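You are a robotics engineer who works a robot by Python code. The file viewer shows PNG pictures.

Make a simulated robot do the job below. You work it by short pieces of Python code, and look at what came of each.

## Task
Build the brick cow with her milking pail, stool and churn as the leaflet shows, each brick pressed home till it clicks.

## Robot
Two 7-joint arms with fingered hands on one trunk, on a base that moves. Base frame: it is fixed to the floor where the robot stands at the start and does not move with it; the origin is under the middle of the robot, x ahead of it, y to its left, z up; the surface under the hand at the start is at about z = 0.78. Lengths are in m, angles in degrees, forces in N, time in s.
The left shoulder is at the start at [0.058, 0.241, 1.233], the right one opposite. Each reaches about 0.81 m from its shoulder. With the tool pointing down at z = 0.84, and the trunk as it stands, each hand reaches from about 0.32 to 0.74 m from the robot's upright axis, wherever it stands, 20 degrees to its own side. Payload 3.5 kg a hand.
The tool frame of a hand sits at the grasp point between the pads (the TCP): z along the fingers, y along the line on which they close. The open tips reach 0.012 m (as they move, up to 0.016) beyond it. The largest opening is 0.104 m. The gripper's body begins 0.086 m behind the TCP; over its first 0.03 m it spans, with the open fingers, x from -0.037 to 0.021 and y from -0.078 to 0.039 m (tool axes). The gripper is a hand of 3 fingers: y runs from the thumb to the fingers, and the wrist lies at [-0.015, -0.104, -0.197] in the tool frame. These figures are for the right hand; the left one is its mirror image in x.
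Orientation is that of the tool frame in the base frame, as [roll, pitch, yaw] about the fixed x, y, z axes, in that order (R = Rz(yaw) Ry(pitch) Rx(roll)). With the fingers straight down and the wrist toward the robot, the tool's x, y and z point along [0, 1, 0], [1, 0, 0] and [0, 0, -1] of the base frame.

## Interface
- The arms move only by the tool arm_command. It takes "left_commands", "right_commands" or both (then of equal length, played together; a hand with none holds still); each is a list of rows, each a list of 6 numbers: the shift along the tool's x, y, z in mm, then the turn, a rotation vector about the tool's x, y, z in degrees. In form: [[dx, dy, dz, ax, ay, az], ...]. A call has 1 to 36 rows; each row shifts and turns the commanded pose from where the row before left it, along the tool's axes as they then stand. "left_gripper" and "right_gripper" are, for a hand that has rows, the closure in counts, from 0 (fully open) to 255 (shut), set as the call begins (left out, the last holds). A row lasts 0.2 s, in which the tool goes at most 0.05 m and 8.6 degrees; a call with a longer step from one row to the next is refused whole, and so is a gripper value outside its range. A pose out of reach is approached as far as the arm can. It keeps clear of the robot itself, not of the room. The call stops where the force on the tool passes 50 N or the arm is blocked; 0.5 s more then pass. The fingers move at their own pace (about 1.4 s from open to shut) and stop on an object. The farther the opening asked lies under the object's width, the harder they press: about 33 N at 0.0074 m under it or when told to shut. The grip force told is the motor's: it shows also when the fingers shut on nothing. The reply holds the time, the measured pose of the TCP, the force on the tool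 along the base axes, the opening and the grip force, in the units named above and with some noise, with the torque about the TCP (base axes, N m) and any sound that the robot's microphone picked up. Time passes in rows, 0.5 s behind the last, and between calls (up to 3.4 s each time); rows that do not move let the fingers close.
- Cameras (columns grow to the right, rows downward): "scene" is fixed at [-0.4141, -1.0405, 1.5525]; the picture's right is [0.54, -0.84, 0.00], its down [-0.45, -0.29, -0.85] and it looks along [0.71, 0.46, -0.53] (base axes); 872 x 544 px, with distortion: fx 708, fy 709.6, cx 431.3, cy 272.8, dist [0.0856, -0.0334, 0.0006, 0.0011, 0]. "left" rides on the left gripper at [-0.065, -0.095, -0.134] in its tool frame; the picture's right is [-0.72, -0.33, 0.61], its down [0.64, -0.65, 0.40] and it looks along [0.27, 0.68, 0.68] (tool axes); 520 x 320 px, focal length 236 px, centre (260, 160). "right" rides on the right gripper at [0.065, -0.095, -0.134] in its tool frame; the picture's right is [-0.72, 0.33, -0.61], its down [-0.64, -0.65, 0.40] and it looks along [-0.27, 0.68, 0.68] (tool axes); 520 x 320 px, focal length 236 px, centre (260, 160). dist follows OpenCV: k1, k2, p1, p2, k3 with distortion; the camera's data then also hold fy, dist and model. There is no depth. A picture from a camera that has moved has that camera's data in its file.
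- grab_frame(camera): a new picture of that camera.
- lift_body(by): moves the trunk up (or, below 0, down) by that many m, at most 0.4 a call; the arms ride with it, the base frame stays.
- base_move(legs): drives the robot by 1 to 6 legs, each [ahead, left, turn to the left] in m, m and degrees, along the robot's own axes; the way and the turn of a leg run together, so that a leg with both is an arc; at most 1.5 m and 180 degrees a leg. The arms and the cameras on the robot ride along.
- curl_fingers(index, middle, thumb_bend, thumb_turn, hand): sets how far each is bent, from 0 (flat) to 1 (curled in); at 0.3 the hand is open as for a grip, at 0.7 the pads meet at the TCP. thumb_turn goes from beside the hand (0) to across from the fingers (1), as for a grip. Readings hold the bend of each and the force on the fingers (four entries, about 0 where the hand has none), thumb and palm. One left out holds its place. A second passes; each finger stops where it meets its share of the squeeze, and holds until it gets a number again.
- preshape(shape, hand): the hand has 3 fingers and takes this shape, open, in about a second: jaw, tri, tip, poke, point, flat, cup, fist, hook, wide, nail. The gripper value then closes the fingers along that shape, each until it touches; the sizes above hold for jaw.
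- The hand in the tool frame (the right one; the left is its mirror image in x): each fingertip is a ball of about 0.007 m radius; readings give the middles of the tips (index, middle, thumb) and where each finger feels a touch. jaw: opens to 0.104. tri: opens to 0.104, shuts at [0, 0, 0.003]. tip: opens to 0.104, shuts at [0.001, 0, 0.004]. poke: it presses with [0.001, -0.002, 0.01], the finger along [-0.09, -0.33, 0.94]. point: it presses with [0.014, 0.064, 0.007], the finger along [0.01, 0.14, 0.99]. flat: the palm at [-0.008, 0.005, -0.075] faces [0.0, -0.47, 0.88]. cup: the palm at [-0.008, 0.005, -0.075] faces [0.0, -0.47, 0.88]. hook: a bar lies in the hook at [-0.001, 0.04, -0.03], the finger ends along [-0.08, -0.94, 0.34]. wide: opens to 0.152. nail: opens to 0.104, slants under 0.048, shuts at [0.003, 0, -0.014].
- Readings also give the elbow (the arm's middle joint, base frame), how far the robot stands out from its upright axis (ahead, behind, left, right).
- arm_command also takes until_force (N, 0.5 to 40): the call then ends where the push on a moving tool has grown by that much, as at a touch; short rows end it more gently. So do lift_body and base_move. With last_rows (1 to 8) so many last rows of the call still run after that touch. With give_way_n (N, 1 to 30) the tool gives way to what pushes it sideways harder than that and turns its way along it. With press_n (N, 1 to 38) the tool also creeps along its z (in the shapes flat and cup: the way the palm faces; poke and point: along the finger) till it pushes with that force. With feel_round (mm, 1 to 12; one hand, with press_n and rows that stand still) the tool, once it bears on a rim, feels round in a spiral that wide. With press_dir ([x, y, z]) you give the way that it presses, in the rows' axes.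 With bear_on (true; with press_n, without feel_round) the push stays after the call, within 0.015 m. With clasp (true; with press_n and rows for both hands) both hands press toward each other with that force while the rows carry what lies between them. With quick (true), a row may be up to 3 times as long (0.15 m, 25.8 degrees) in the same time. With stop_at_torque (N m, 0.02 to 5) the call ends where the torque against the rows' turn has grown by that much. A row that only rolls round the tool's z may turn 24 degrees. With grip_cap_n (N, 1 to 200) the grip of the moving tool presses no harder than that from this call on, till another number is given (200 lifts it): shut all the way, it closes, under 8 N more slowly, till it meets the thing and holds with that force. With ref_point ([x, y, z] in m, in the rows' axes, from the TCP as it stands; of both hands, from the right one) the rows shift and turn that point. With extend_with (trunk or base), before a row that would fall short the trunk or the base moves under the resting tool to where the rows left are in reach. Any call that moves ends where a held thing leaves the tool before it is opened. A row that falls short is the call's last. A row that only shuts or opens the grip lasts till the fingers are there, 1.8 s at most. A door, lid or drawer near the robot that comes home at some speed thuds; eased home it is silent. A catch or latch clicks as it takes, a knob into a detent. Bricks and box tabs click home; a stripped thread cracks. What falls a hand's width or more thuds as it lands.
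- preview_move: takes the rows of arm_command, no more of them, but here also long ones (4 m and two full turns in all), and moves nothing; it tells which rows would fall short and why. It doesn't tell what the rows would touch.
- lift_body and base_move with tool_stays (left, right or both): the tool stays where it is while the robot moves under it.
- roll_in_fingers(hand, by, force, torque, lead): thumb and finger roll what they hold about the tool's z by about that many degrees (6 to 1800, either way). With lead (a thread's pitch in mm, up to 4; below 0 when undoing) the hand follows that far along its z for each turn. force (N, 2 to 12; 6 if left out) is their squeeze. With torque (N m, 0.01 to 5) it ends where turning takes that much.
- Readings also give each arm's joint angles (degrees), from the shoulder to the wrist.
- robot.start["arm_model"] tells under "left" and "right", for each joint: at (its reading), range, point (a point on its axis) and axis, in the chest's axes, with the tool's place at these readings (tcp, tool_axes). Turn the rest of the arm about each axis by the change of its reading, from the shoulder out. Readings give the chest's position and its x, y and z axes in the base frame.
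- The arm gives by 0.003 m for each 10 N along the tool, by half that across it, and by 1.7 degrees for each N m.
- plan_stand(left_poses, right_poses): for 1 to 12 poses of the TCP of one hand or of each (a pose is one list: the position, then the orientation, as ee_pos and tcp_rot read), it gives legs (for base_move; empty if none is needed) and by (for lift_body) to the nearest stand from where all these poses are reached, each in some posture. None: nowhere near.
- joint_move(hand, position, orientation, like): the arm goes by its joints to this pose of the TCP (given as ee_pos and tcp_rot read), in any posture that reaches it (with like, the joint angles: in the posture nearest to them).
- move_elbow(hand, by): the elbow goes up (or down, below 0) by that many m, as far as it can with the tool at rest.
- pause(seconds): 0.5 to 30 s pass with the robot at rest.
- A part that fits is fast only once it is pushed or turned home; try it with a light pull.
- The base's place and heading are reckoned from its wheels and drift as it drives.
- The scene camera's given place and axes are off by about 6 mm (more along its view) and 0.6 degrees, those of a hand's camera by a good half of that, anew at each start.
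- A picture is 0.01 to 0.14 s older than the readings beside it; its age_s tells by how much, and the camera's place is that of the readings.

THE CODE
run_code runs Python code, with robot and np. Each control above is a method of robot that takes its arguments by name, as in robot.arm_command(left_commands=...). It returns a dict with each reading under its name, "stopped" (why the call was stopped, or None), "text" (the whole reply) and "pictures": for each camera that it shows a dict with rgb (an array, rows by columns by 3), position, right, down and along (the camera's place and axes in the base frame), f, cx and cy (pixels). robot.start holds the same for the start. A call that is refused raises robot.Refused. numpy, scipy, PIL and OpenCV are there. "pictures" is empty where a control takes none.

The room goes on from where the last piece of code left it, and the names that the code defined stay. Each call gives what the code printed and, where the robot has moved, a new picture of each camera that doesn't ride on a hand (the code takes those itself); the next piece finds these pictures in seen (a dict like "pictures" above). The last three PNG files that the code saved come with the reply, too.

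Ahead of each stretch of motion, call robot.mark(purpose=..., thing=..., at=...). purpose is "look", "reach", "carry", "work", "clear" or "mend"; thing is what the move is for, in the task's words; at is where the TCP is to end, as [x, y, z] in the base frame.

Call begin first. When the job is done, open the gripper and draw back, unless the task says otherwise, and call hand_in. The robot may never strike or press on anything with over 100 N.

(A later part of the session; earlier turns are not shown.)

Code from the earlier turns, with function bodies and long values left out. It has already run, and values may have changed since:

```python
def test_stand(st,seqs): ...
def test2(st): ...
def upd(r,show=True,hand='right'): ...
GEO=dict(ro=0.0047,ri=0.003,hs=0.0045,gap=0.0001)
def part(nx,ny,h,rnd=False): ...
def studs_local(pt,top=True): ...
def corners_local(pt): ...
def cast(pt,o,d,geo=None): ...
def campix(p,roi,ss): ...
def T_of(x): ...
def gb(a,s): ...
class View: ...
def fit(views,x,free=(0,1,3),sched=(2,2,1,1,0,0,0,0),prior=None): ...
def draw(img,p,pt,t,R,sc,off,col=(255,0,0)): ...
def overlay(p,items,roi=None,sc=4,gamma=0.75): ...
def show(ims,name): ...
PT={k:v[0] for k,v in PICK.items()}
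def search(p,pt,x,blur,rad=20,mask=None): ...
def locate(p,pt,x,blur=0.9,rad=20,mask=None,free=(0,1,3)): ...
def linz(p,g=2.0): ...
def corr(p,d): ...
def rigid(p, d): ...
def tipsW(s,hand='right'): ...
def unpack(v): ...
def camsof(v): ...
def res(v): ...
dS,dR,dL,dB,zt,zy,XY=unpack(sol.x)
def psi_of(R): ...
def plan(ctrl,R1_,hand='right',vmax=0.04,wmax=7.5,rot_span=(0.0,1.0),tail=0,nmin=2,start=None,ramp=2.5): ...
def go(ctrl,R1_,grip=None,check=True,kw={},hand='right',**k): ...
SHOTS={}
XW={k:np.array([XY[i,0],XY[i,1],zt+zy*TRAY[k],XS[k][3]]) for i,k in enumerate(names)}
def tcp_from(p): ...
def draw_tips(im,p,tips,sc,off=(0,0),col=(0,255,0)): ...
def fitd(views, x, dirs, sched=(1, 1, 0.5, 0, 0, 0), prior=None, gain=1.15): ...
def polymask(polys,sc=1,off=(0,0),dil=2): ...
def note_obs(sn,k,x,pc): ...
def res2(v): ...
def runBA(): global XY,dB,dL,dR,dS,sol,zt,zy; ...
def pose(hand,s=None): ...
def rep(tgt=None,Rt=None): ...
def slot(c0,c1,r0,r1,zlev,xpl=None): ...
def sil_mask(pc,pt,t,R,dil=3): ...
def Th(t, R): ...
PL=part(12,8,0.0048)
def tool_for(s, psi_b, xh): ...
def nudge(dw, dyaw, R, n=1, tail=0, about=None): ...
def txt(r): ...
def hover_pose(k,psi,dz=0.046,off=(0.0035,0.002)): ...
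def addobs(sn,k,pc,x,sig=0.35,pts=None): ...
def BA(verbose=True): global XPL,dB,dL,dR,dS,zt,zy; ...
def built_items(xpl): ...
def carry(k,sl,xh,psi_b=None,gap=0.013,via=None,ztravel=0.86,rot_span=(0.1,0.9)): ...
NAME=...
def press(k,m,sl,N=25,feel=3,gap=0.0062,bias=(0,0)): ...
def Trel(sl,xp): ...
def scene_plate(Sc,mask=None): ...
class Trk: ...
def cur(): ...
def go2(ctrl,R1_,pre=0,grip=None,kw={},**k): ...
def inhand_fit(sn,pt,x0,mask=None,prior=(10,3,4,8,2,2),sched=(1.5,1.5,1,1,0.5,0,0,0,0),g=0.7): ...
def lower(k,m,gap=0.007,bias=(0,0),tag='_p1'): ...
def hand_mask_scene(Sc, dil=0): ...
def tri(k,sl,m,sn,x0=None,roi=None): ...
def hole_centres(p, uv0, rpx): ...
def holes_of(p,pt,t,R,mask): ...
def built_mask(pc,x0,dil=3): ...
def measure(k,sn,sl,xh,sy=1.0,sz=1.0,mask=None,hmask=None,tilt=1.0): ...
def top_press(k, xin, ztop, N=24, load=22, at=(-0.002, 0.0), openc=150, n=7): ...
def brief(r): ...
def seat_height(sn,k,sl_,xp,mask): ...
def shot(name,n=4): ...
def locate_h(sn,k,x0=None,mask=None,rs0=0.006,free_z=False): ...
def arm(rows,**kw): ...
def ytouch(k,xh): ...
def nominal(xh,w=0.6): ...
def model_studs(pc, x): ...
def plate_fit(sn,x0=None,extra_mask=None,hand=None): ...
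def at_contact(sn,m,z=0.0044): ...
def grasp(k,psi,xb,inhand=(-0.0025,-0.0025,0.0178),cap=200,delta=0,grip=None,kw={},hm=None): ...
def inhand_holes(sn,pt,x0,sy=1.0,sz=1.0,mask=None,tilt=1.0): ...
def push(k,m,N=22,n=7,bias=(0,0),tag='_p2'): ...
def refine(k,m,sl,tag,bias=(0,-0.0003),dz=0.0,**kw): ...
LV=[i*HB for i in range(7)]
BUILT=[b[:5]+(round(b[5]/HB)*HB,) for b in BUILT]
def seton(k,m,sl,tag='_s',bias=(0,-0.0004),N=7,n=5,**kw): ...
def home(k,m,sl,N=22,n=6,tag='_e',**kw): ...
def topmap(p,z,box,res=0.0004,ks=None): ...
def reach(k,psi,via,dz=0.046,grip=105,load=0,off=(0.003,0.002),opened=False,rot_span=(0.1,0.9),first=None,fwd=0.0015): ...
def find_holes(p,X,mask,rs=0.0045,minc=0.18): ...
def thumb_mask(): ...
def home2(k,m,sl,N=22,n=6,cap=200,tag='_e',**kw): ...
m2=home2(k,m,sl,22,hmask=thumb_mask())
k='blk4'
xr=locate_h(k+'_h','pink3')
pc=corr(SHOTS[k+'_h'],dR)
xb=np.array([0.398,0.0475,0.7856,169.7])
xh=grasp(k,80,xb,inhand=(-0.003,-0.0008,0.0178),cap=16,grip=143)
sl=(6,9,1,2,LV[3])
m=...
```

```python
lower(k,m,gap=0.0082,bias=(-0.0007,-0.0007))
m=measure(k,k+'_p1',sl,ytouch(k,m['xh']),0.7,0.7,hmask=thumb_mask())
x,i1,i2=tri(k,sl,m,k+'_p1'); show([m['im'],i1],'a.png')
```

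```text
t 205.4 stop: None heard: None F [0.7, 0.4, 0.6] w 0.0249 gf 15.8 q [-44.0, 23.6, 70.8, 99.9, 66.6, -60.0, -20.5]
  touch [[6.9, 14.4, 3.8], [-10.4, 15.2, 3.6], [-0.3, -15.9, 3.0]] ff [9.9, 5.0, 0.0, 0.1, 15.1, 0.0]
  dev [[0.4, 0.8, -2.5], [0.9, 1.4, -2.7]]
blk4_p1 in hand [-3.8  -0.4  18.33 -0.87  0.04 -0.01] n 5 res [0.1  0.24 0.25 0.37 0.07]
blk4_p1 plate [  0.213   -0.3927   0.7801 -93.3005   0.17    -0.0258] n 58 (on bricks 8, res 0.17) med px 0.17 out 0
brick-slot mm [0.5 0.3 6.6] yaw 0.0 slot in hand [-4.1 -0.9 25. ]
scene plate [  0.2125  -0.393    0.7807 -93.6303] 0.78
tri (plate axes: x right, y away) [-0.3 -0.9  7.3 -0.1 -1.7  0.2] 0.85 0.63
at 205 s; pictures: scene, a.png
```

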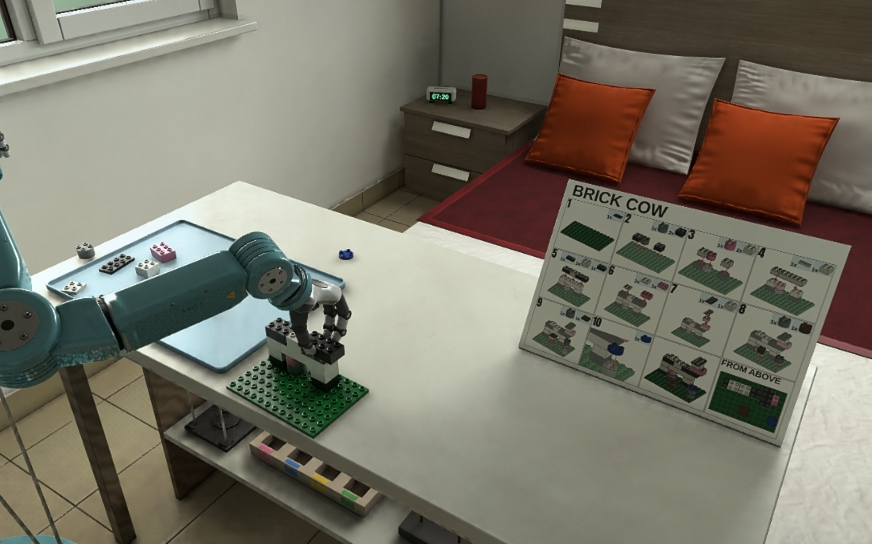

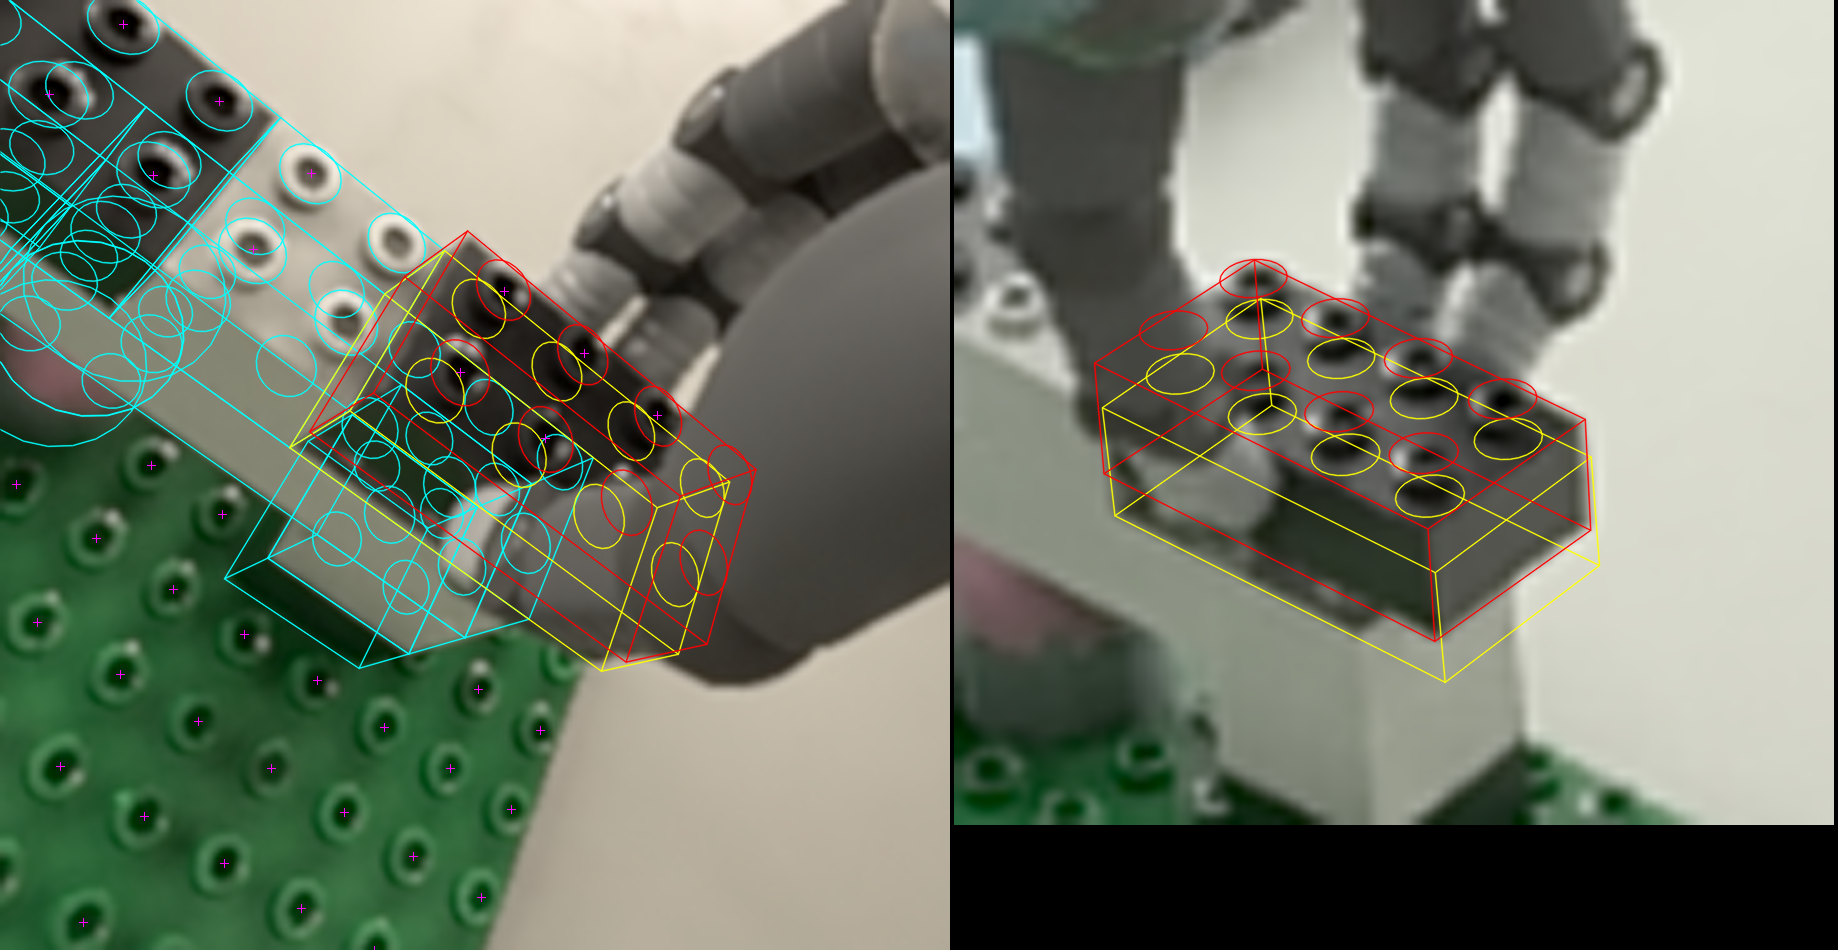

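```python
m['d']=np.array([0.0001,0.0002,0.0068])
m=seton(k,m,sl,tag='_s1',n=5,hmask=thumb_mask())
def sunk(k,tag,m,tol=0.0007):
    best=min((np.linalg.norm(at_contact(k+tag,m,z)[0][:2]),z) for z in np.arange(0.0015,0.0040,0.0002))
    print('  best fit: offset %.2f at height %.1f'%(best[0]*1000,best[1]*1000)); return best[0]<tol and abs(m['dy'])<1.5 and best[1]<0.0037
if sunk(k,'_s1',m):
    m2=home2(k,m,sl,27,n=7,hmask=thumb_mask()); show([m['im'],m2['im']],'a.png')
else: show(m['im'],'a.png')
```

```text
t 206.6 stop: None heard: None F [-0.7, -0.1, 6.5] w 0.0254 gf 16.1 q [-43.6, 23.4, 70.4, 99.2, 66.5, -59.3, -21.1]
  touch [[6.7, 15.1, 3.9], [-10.8, 15.2, 3.1], [-0.7, -16.9, 3.1]] ff [9.9, 4.9, 0.0, 0.0, 16.2, 0.1]
blk4_s1 in hand [-4.01 -0.38 18.25 -0.73  0.25  0.13] n 5 res [0.14 0.3  0.15 0.12 0.07]
blk4_s1 plate [  0.2124  -0.3922   0.7816 -93.4066   0.1553  -0.081 ] n 58 (on bricks 8, res 0.14) med px 0.16 out 0
brick-slot mm [ 0.5 -0.2  2.4] yaw -0.1 slot in hand [-3.8 -0.9 20.6]
  if on stud tops: [-0.7  0.7  4. ]  if sunk to 2.3: [ 0.5 -0.2  2.3]
  best fit: offset 0.16 at height 2.9
t 208.2 stop: None heard: click F [-5.9, 2.8, 27.4] w 0.0242 gf 33.5 q [-42.9, 23.3, 69.4, 98.3, 66.2, -58.3, -22.0]
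  touch [[0.9, 13.9, 2.4], [-10.3, 15.2, 2.4], [-2.8, -17.2, 3.1]] ff [22.9, 11.1, 0.0, 0.1, 38.5, 0.1]
  meanF [-4.21, 2.52, 20.5]
blk4_e in hand [-6.72  0.39 17.95 -0.55 -0.02  0.28] n 4 res [0.09 0.01 0.15 0.1 ]
blk4_e plate [  0.2125  -0.3927   0.781  -93.5604   0.181    0.0732] n 57 (on bricks 8, res 0.18) med px 0.2 out 0
brick-slot mm [ 2.2 -1.1 -2.6] yaw 0.1 slot in hand [-5.7 -1.9 15.3]
  on the ray at height 0: [0.4 0.5 0. ]
at 208 s; pictures: scene, a.png
```

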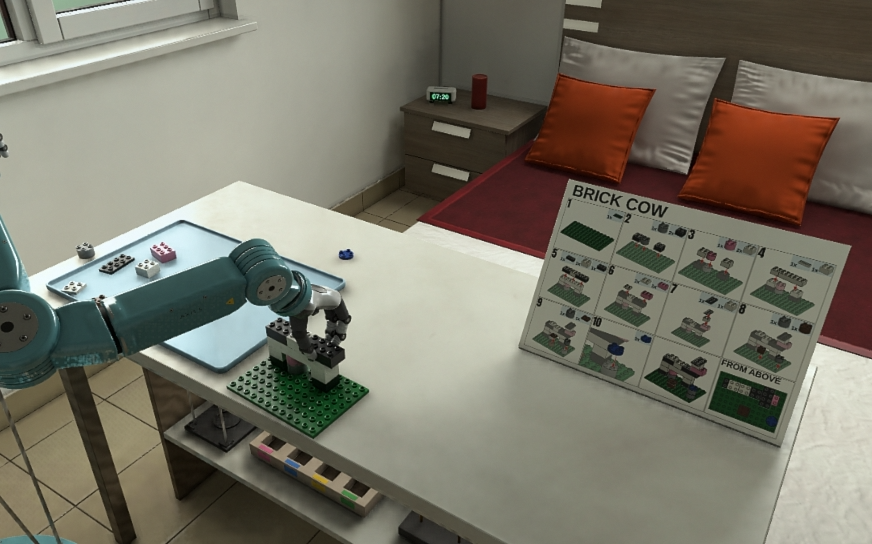

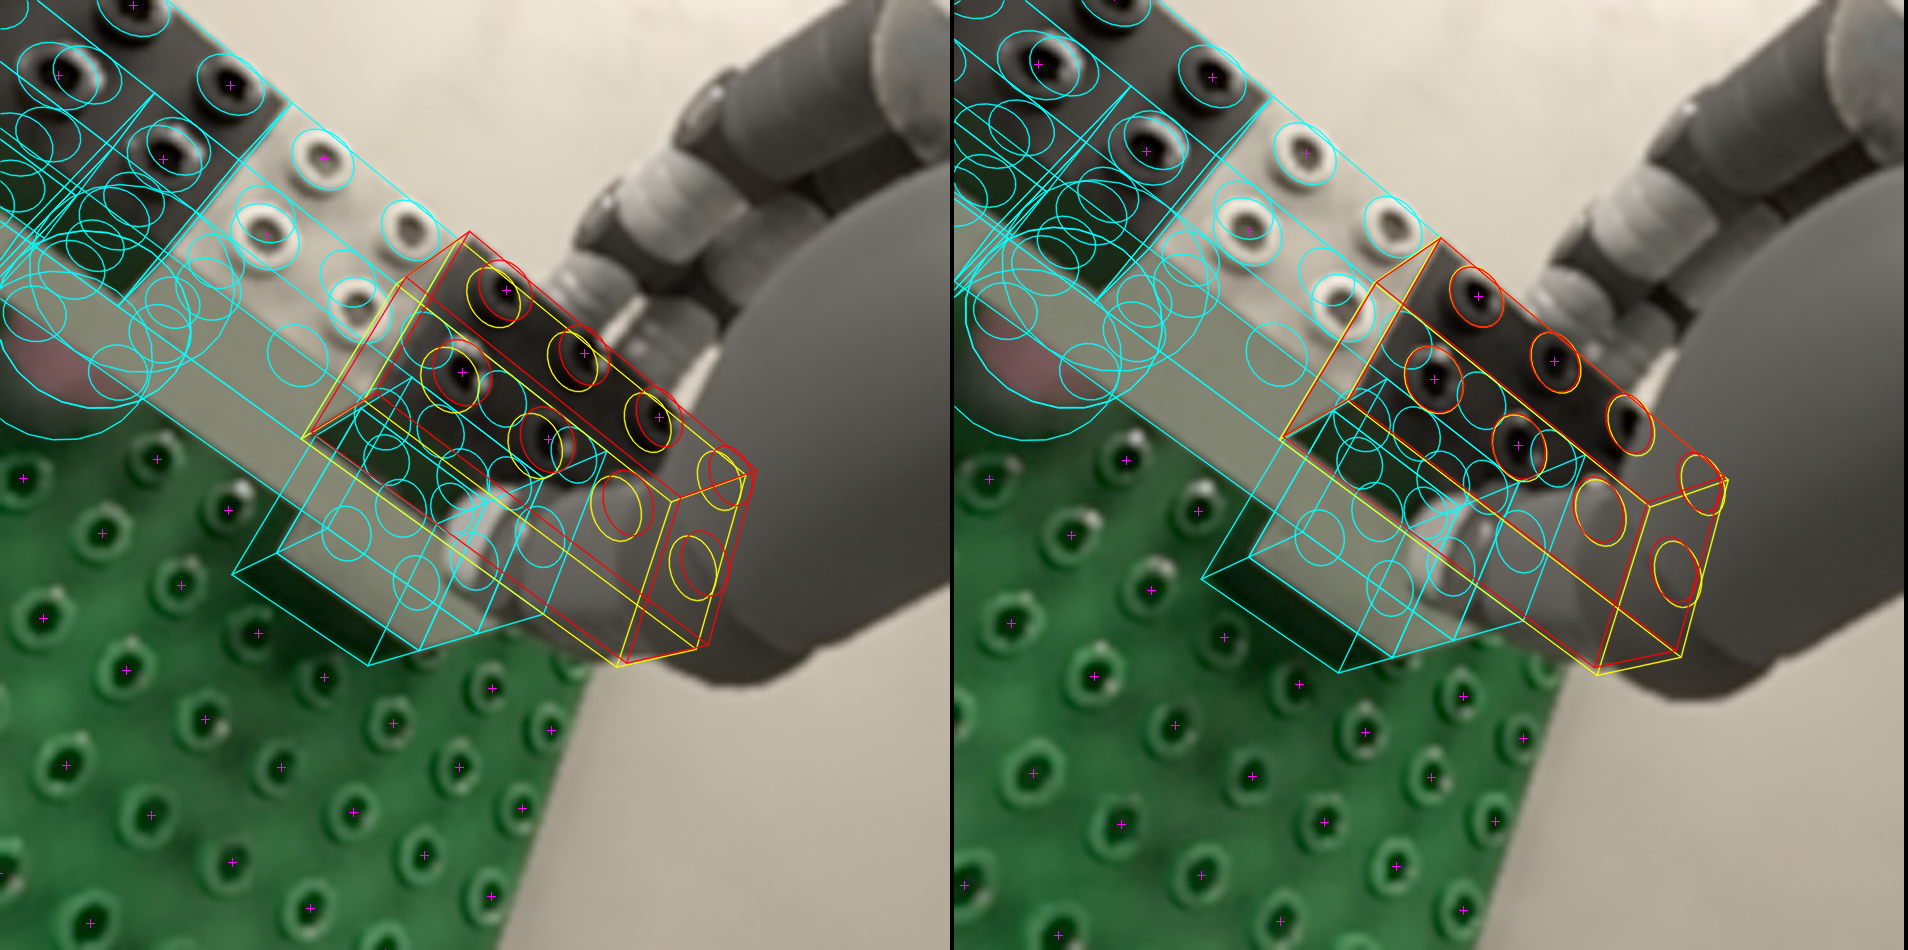

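```python
BUILT.append((k,)+sl); XPL=np.array([0.2126,-0.3926,0.7807,-93.45])
k='pink3'; XW['pink3']=np.array([0.379,0.1167,0.7856,76.2])
xb=reach(k,-14,[(0.275,-0.345,0.935),(0.37,0.04,0.90)],load=27,first=0.045,off=(0.009,0.002))
pc=corr(SHOTS[k+'_h'],dR)
show(overlay(pc,[(PT[k],xb)],(0,0,520,320),3),'a.png')
```

```text
t 209.3 stop: None heard: None F [0.3, -0.2, 0.5] w 0.047 gf 0.1 q [-43.8, 23.7, 70.5, 99.4, 66.5, -59.7, -20.7]
  rows 19 dev [[-3.1, 2.3, -1.7], [-1.5, 1.4, -1.6]]
t 213.6 stop: None heard: None F [-0.1, -0.7, 0.9] w 0.0599 gf 0.1 q [23.6, 13.9, -20.9, 102.3, -13.8, -96.8, 59.9]
tcp [0.3808 0.1268 0.8482] psi -13.92 tilt [-0.19  0.13] err mm [-2.3  1.8 -1.6] rot err [0.13 0.19 0.08]
pink3_h pink3 [ 0.3793  0.1168  0.7856 76.5334] d [ 0.3  0.1 -0.   0.3] n 5 res [0.14 0.14 0.15 0.13 0.05]
pink3_h pink3 [ 0.3796  0.1165  0.7851 76.5187] d [ 0.6 -0.2 -0.5  0.3] n 5 res [0.14 0.13 0.14 0.1  0.09]
at 214 s; pictures: scene, a.png
```

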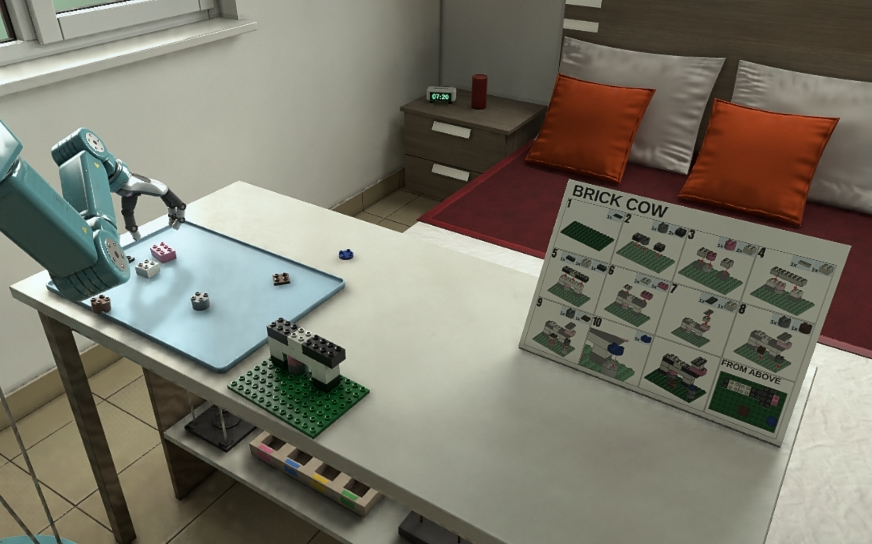

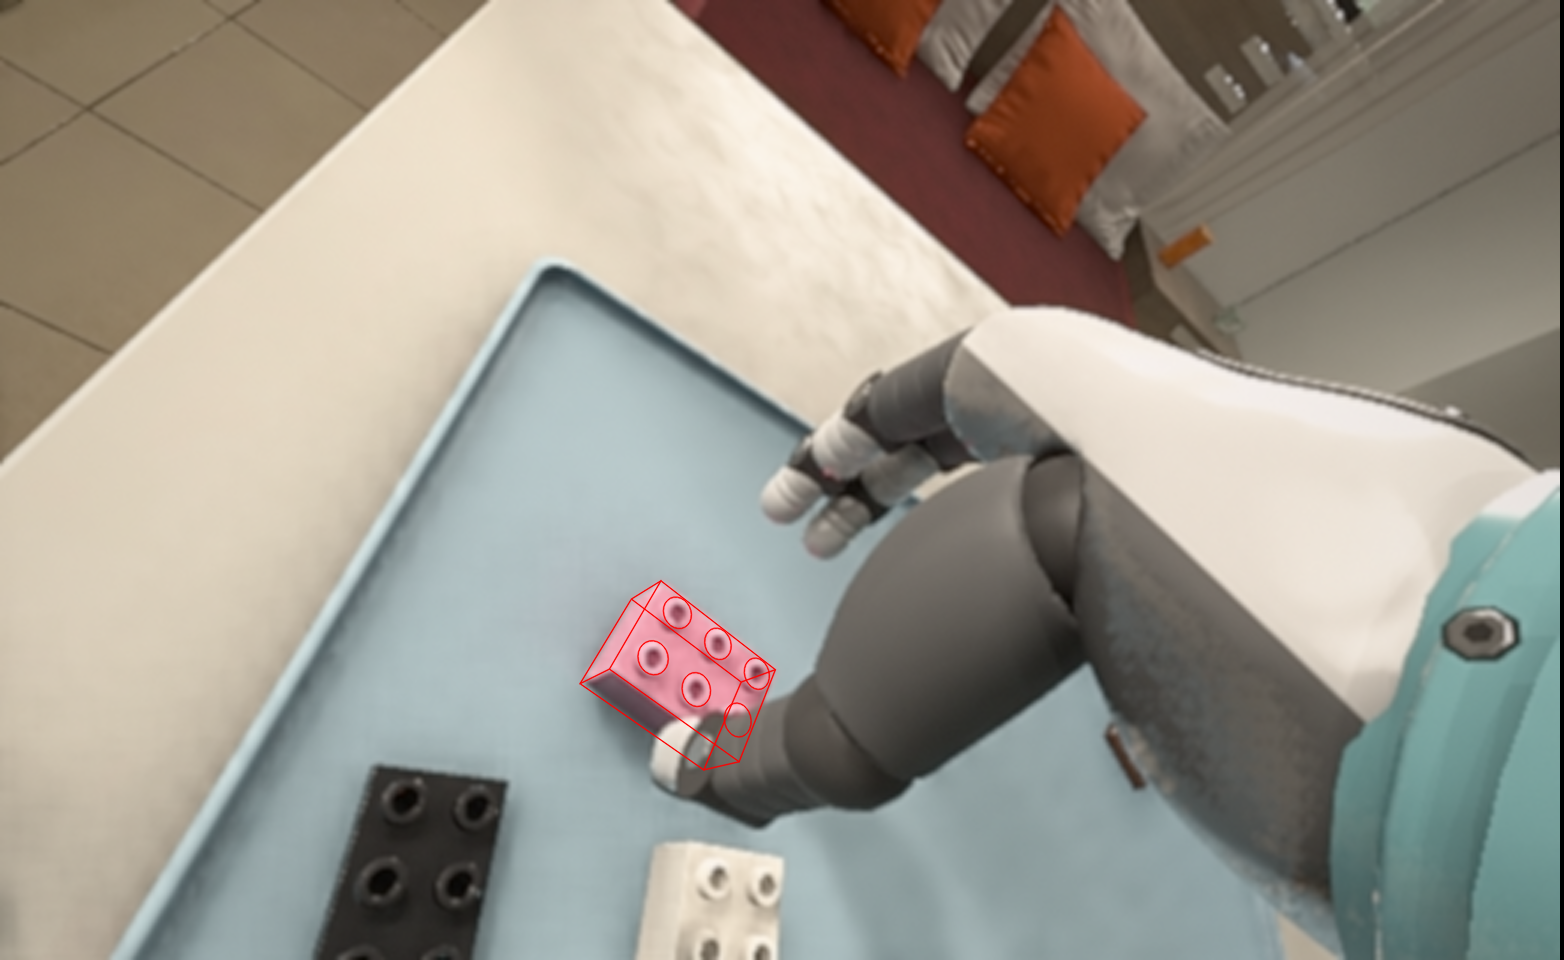

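```python
xh=grasp(k,-14,xb,inhand=(-0.008,-0.0008,0.0178),cap=16,grip=143)
sl=(8,10,1,2,LV[4])
if inhand_holes.ok:
    carry(k,sl,nominal(xh,0.2)+[0,0.0005,0,0,0,0],gap=0.015,via=[(0.365,0.04,0.885),(0.262,-0.375,0.93)])
    m=measure(k,k+'_p0',sl,ytouch(k,xh),0.7,0.7,hmask=thumb_mask()); x,i1,i2=tri(k,sl,m,k+'_p0'); show([m['im'],i1],'a.png')
else: show(grasp.im,'a.png')
```

```text
rows 5 dev [[1.6, -1.2, 0.1], [2.4, -1.2, 1.5]]
t 215.0 stop: None heard: None F [0.8, 0.1, 0.1] w 0.0438 gf 0.0 q [21.5, 14.5, -22.3, 96.0, -14.4, -88.9, 63.1]
tcp [0.383  0.1237 0.8038] psi -13.47 tilt [ 0.07 -0.16] err mm [ 1.1 -0.6  0.4] rot err [-0.16 -0.07 -0.01]
t 216.5 stop: None heard: None F [-0.6, 1.0, 0.3] w 0.0246 gf 16.3 q [21.5, 14.5, -22.3, 96.0, -14.4, -88.9, 63.1]
  touch [[5.5, 15.9, 3.4], [-11.4, 14.3, 4.2], [-0.4, -17.0, 3.4]] ff [10.5, 4.8, 0.0, 0.0, 15.2, 0.0]
  expected in-hand y,z -1.4 18.4 dev [[0.4, -0.5, -0.1], [1.4, -0.5, 1.3]]
pink3_g1 in hand [-7.62 -1.23 18.48  0.57  0.04  0.23] n 3 res [0.19 0.21 0.02]
  rows 19 dev [[-0.2, 0.1, -1.2], [0.5, -1.0, 0.4]]
t 220.7 stop: None heard: None F [-0.8, -0.4, -0.5] w 0.0248 gf 15.8 q [-45.9, 26.2, 75.7, 97.3, 71.2, -63.5, -23.6]
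  touch [[5.8, 14.6, 4.1], [-11.4, 14.3, 3.7], [0.2, -16.4, 2.8]] ff [10.5, 5.2, 0.0, 0.1, 15.8, 0.0]
tcp [ 0.2424 -0.4433  0.8958] psi -3.23 tilt [0.23 0.22] err mm [ 0.1 -0.4 -0.3] rot err [ 0.22 -0.23  0.06]
pink3_p0 in hand [-7.52 -1.74 18.77  0.86 -0.01 -0.11] n 3 res [0.03 0.05 0.03]
pink3_p0 plate [  0.2136  -0.3937   0.7805 -94.0666   0.0529   0.0274] n 67 (on bricks 14, res 0.22) med px 0.17 out 0
brick-slot mm [-1.2  1.2 14.5] yaw -0.0 slot in hand [-8.7 -0.6 33.3]
scene plate [  0.2131  -0.3942   0.7807 -94.3154] 0.78
tri (plate axes: x right, y away) [-0.6 -1.4 14.5  0.3 -0.5  0.6] 0.78 0.86
at 221 s; pictures: scene, a.png
```

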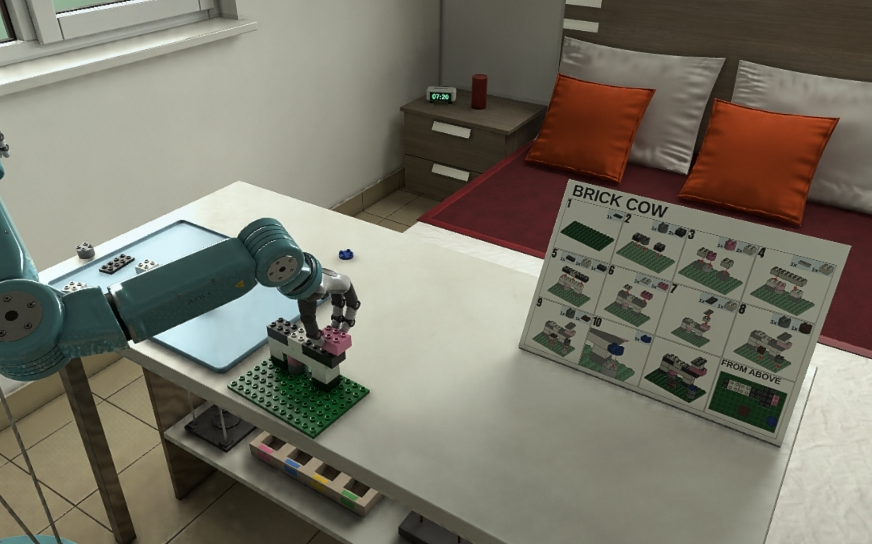

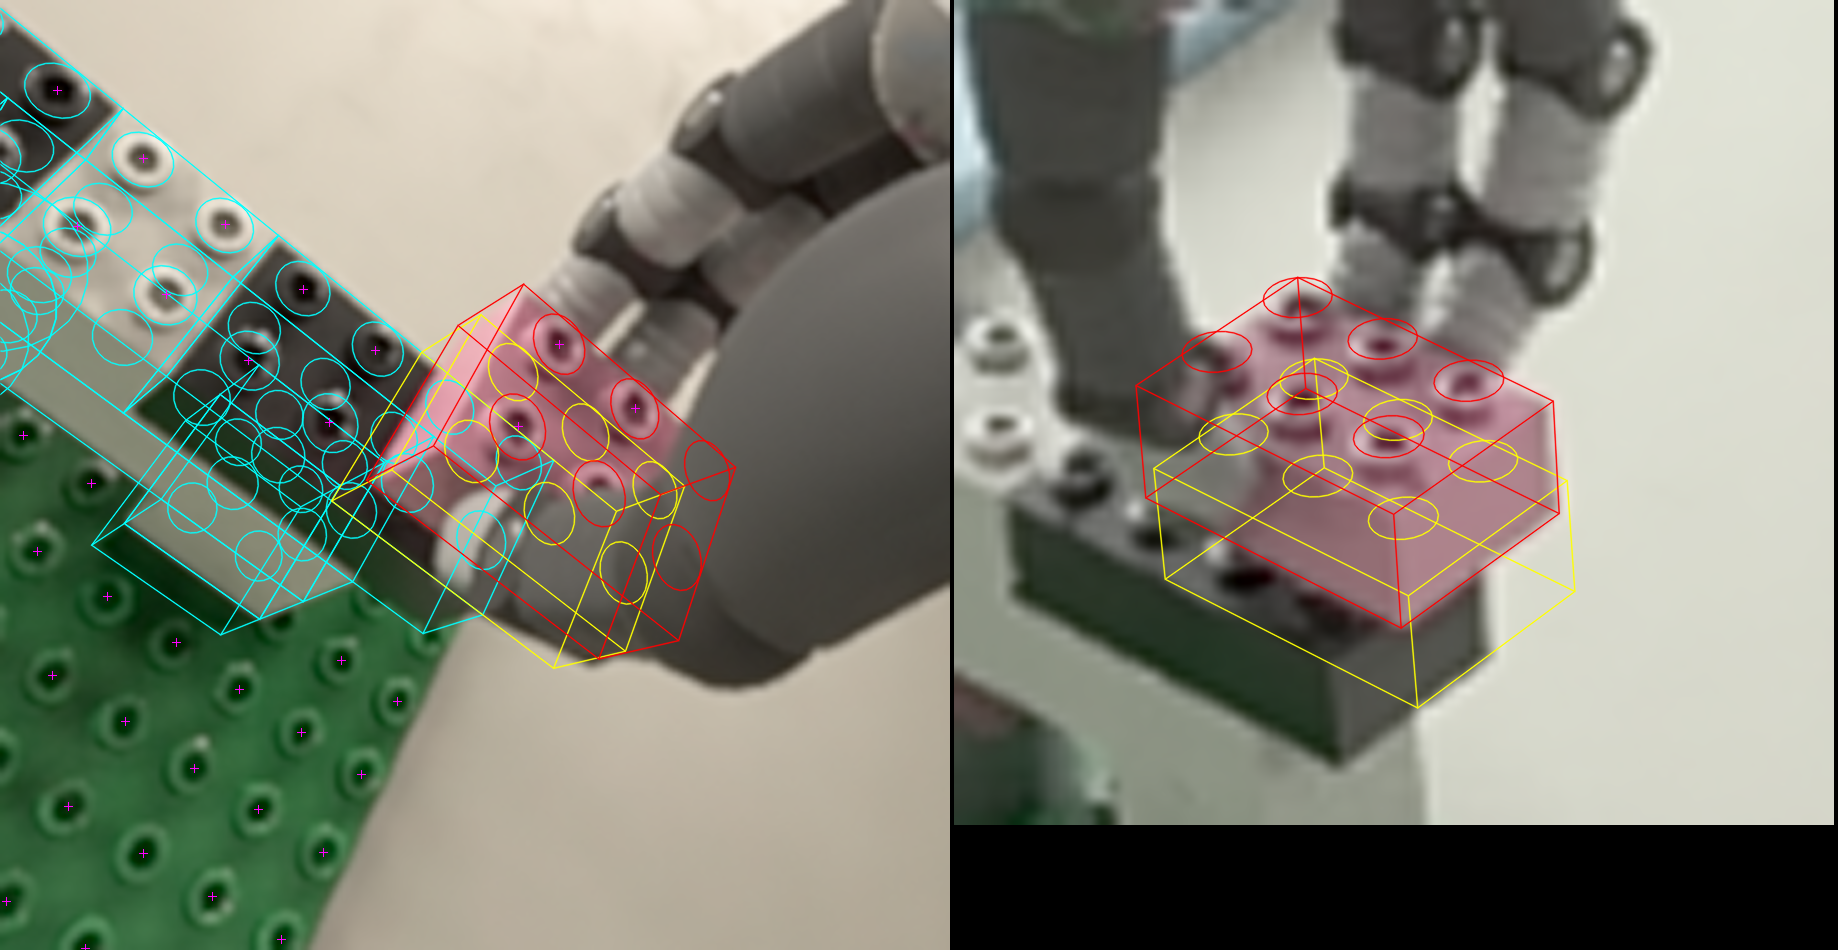

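```python
XPL=np.array([0.2134,-0.3937,0.7807,-94.1])
m['d']=np.array([-0.0012,0.0010,0.0145])
lower(k,m,gap=0.008,bias=(0,-0.0007))
m=measure(k,k+'_p1',sl,ytouch(k,m['xh']),0.7,0.7,hmask=thumb_mask())
x,i1,i2=tri(k,sl,m,k+'_p1')
def blend(m,x,w=0.4):
    Rp=T_of(m['xp'])[1]; dt=Rp@x[:3]; print('  tri world',(dt*1000).round(1))
    if np.linalg.norm(dt-m['d'])<0.0025: m['d']=(1-w)*m['d']+w*dt; return True
    return False
if blend(m,x):
    m=seton(k,m,sl,tag='_s1',n=5,hmask=thumb_mask())
    if sunk(k,'_s1',m):
        m2=home2(k,m,sl,22,n=6,hmask=thumb_mask()); show([m['im'],m2['im']],'a.png')
    else: show(m['im'],'a.png')
else: show([m['im'],i1],'a.png')
```

```text
t 221.4 stop: None heard: None F [-0.5, -0.5, -0.3] w 0.0248 gf 16.1 q [-45.4, 26.2, 75.0, 96.4, 71.0, -62.8, -24.2]
  touch [[5.8, 14.9, 3.8], [-11.1, 13.5, 4.1], [0.0, -17.1, 3.5]] ff [10.5, 5.2, 0.0, 0.0, 15.8, 0.0]
  dev [[0.1, -0.4, 0.8], [0.7, -0.6, 1.5]]
pink3_p1 in hand [-7.48 -1.8  18.73  0.92  0.03 -0.08] n 3 res [0.04 0.04 0.02]
pink3_p1 plate [  0.2136  -0.394    0.7806 -94.0952   0.0589   0.043 ] n 65 (on bricks 14, res 0.17) med px 0.18 out 0
brick-slot mm [-0.4  0.4  8.5] yaw -0.1 slot in hand [-7.9 -1.4 27.2]
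scene plate [  0.213   -0.3944   0.7807 -94.3331] 0.77
tri (plate axes: x right, y away) [ 0.1 -0.7  8.7  0.3 -0.6  0.4] 0.72 0.86
  tri world [-0.8 -0.1  8.7]
t 222.6 stop: None heard: None F [-2.2, 0.9, 7.2] w 0.0245 gf 15.9 q [-44.8, 26.2, 74.3, 95.6, 70.8, -62.1, -24.8]
  touch [[5.4, 14.2, 4.2], [-11.2, 13.3, 4.2], [0.2, -17.0, 3.0]] ff [10.7, 4.5, 0.0, 0.0, 17.5, 0.1]
pink3_s1 in hand [-7.77 -1.5  18.62  0.97  0.03  0.46] n 3 res [0.13 0.18 0.09]
pink3_s1 plate [  0.2138  -0.3942   0.7812 -94.1809   0.1976   0.0134] n 64 (on bricks 14, res 0.21) med px 0.17 out 0
brick-slot mm [0.4 0.4 3. ] yaw -0.2 slot in hand [-8.1 -1.9 21.6]
  if on stud tops: [-0.3  1.   4. ]  if sunk to 2.3: [ 0.9 -0.   2.3]
  best fit: offset 0.57 at height 3.1
t 224.0 stop: None heard: None F [0.6, -2.6, 20.8] w 0.0205 gf 32.5 q [-44.2, 26.1, 73.7, 95.1, 69.9, -61.1, -24.6]
  touch [[15.9, 12.4, 3.2], [-12.2, 12.6, 3.2], [0.9, -19.8, 2.9]] ff [26.3, 11.9, 0.1, 0.1, 37.9, 0.1]
  meanF [-0.66, -1.98, 15.69]
pink3_e in hand [-5.89 -1.9  18.29 -4.24 -0.28  0.3 ] n 3 res [0.19 0.26 0.11]
pink3_e plate [  0.2131  -0.3933   0.7808 -93.2582   0.2283   0.0199] n 63 (on bricks 13, res 0.15) med px 0.14 out 0
brick-slot mm [ 1.7 -0.3 -1. ] yaw 3.6 slot in hand [-5.6 -3.5 17.3]
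  on the ray at height 0: [1.  0.3 0. ]
at 224 s; pictures: scene, a.png
```

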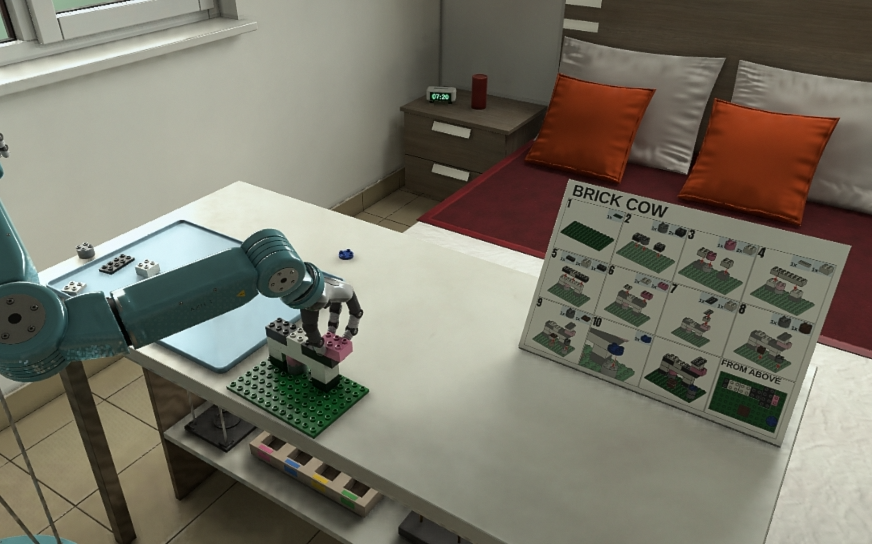

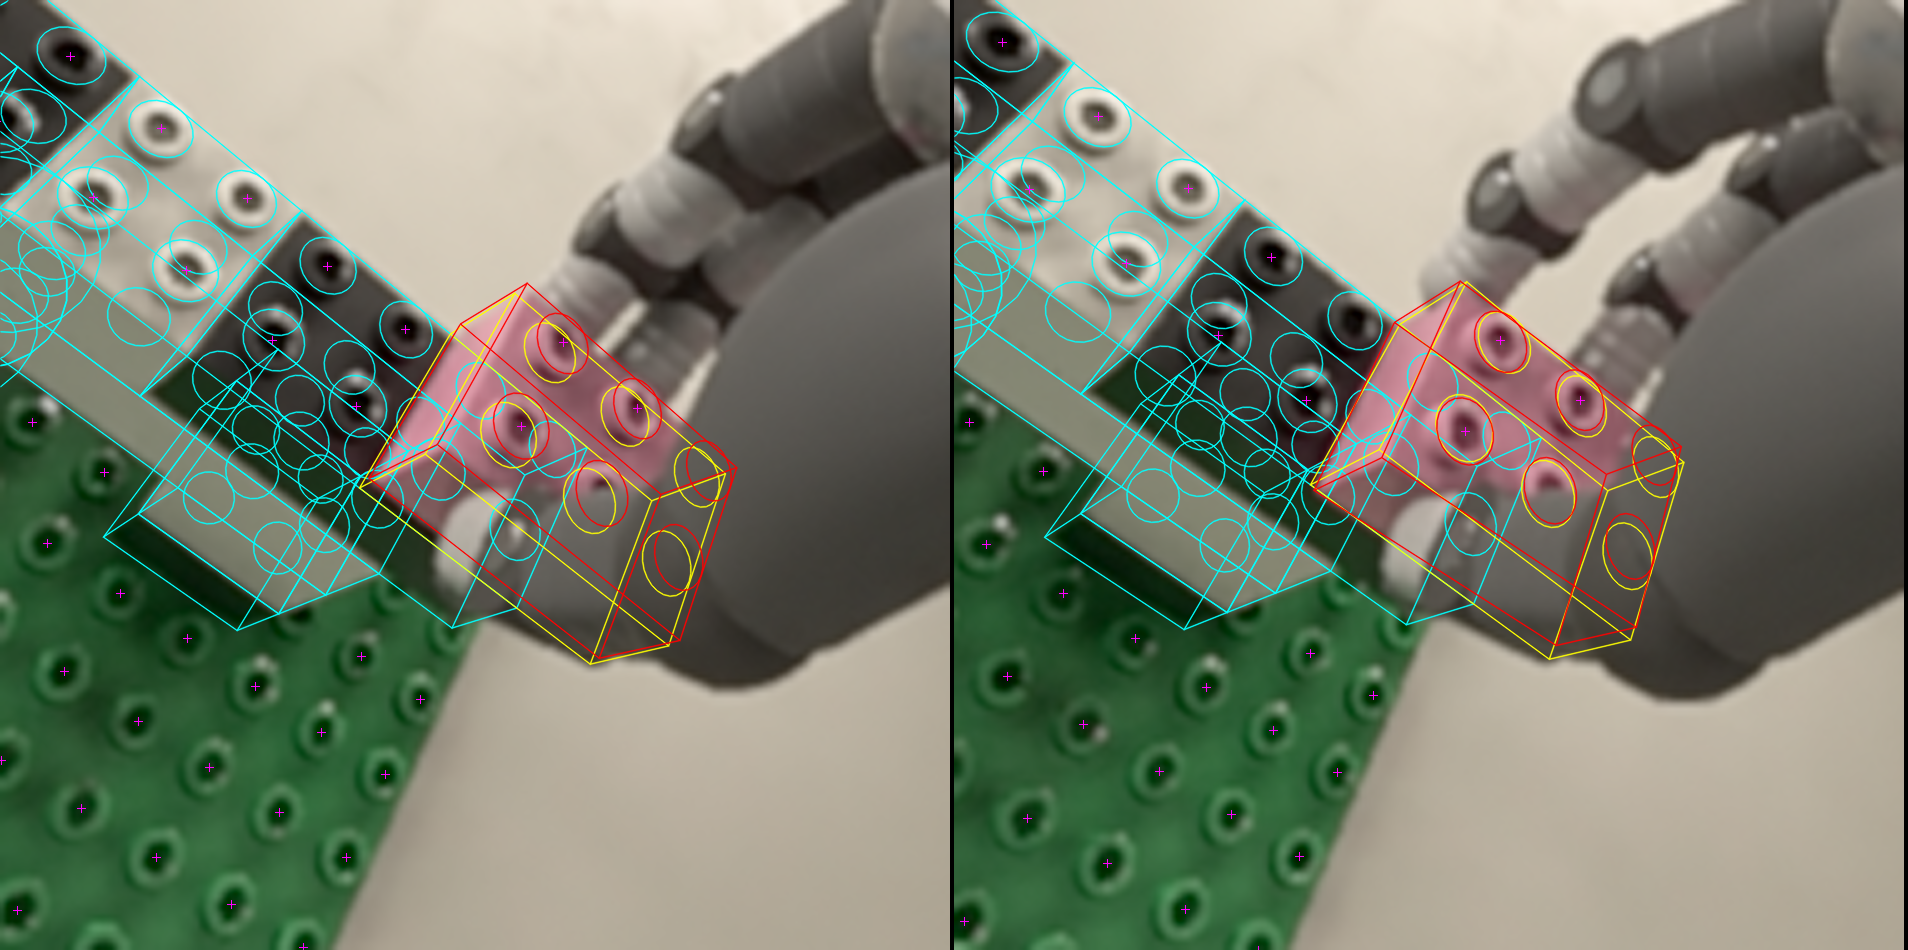

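```python
robot.mark(purpose='work',thing=NAME[k],at=[float(v) for v in cur()[0]])
m3=home2(k,m2,sl,21,n=4,cap=17,tag='_e2',hmask=thumb_mask()); show([m3['im']],'a.png')
```

```text
t 225.2 stop: None heard: click F [-2.1, 3.0, 19.7] w 0.0255 gf 17.9 q [-44.1, 26.1, 73.4, 94.9, 70.3, -61.3, -25.4]
  touch [[7.1, 12.9, 3.5], [-10.8, 13.1, 3.5], [0.2, -17.9, 2.4]] ff [12.1, 6.6, 0.2, 0.0, 21.7, 0.0]
  meanF [-2.43, 2.56, 20.4]
pink3_e2 in hand [-8.14 -1.18 17.51 -1.74 -0.26  0.29] n 3 res [0.22 0.46 0.1 ]
pink3_e2 plate [  0.2132  -0.3929   0.7814 -93.2222   0.1622   0.0635] n 63 (on bricks 13, res 0.15) med px 0.2 out 0
brick-slot mm [ 1.8 -0.3 -1.4] yaw 1.8 slot in hand [-7.9 -3.  16.1]
  on the ray at height 0: [0.8 0.5 0. ]
at 225 s; pictures: scene, a.png
```

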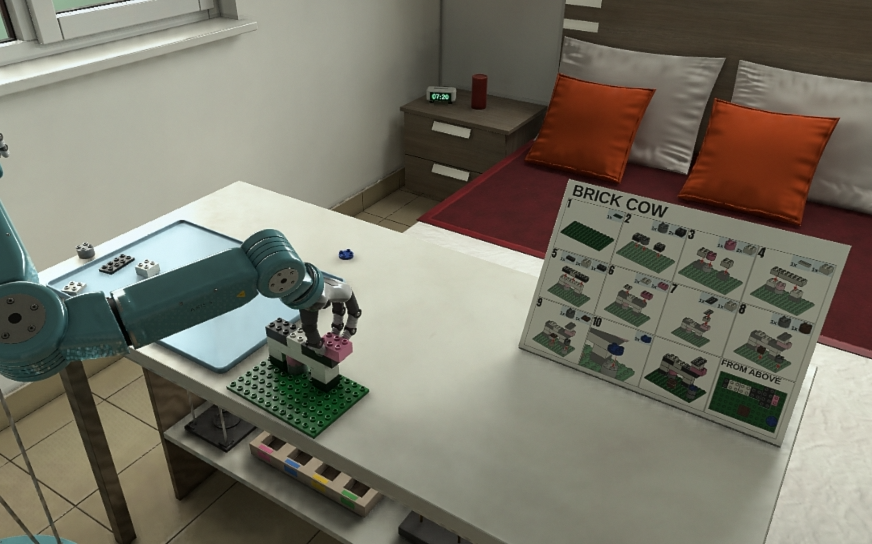

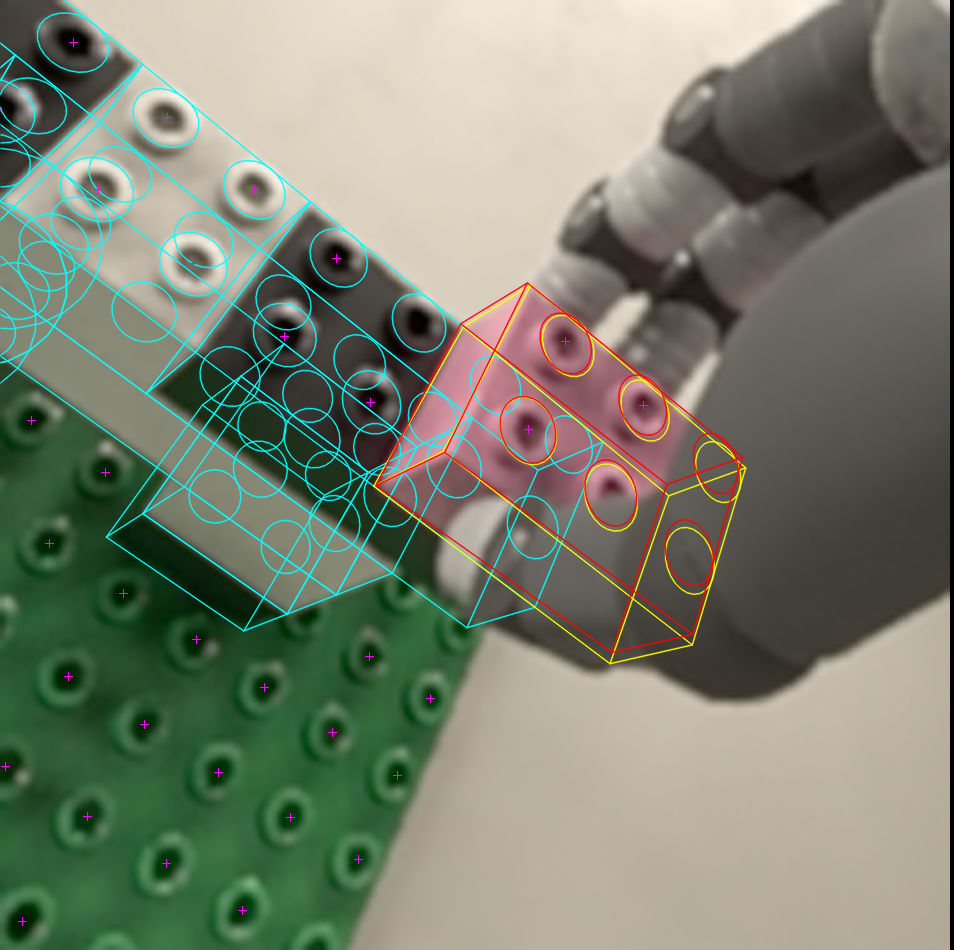

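```python
BUILT.append((k,)+sl); XPL=np.array([0.2132,-0.393,0.7807,-93.25])
for s in ['wHid_h','wHid_g0','wHid_g1','blk4_g0','blk4_g1','pink3_g1']: print(s,(SHOTS[s]['tips']*1000).round(1).tolist())
ims=[]
for s in ['blk4_h','wHid_h']:
    pc=corr(SHOTS[s],dR)
    ims.append(topmap(pc,0.7935,(0.15,0.36,0.02,0.30),res=0.0003))
show(ims,'a.png')
print({k_:(PT[k_]) for k_ in ['wP','blue','blkP']}, GEO, PL)
print(robot.start['arm_model']['right'])
```

```text
wHid_h [[5.9, 36.0, 3.0], [-11.3, 38.4, 3.8], [-0.1, -38.7, 2.7]]
wHid_g0 [[5.7, 28.2, 3.9], [-10.5, 28.1, 3.6], [0.4, -28.9, 3.0]]
wHid_g1 [[5.4, 20.4, 3.9], [-11.1, 20.4, 4.1], [-0.5, -23.2, 3.1]]
blk4_g0 [[6.4, 29.6, 3.8], [-10.7, 29.8, 3.2], [0.2, -29.6, 2.8]]
blk4_g1 [[6.0, 18.2, 4.3], [-10.6, 20.1, 4.2], [-0.1, -20.8, 3.4]]
pink3_g1 [[6.1, 19.4, 4.0], [-12.4, 18.7, 4.4], [0.6, -22.3, 2.9]]
{'wP': {'nx': 2, 'ny': 2, 'h': 0.0064, 'rnd': False}, 'blue': {'nx': 2, 'ny': 2, 'h': 0.0064, 'rnd': True}, 'blkP': {'nx': 4, 'ny': 2, 'h': 0.0064, 'rnd': False}} {'ro': 0.00475, 'ri': 0.0027, 'hs': 0.0046, 'gap': 0.0001} {'nx': 12, 'ny': 8, 'h': 0.0048, 'rnd': False}
{'at': [7.09, 114.94, -31.83, 129.65, 46.19, -25.85, 68.98], 'range': [[-66.0, 170.0], [-23.0, 147.0], [-147.0, 147.0], [2.0, 144.0], [-164.0, 164.0], [-115.0, 115.0], [-172.0, 172.0]], 'point': [[0.02, -0.1735, 0.0], [0.02, -0.2405, 0.0], [0.0153, -0.3226, 0.0379], [0.0302, -0.5204, 0.1156], [0.1105, -0.5082, 0.0689], [0.2482, -0.4311, -0.0355], [0.2857, -0.4311, -0.0758]], 'axis': [[0.0, -1.0, 0.0], [-0.9924, 0.0, -0.1234], [-0.052, -0.9067, 0.4184], [0.4283, 0.3583, 0.8296], [0.7278, 0.4073, -0.5517], [0.683, -0.3582, 0.6366], [0.6819, 0.0002, -0.7314]], 'slides': [False, False, False, False, False, False, False], 'tcp': [0.3727, -0.416, -0.2208], 'tool_axes':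 [[-0.0006, 1.0, -0.0003], [0.9945, 0.0006, 0.1044], [0.1044, -0.0002, -0.9945]]}
at 225 s; pictures: a.png
```

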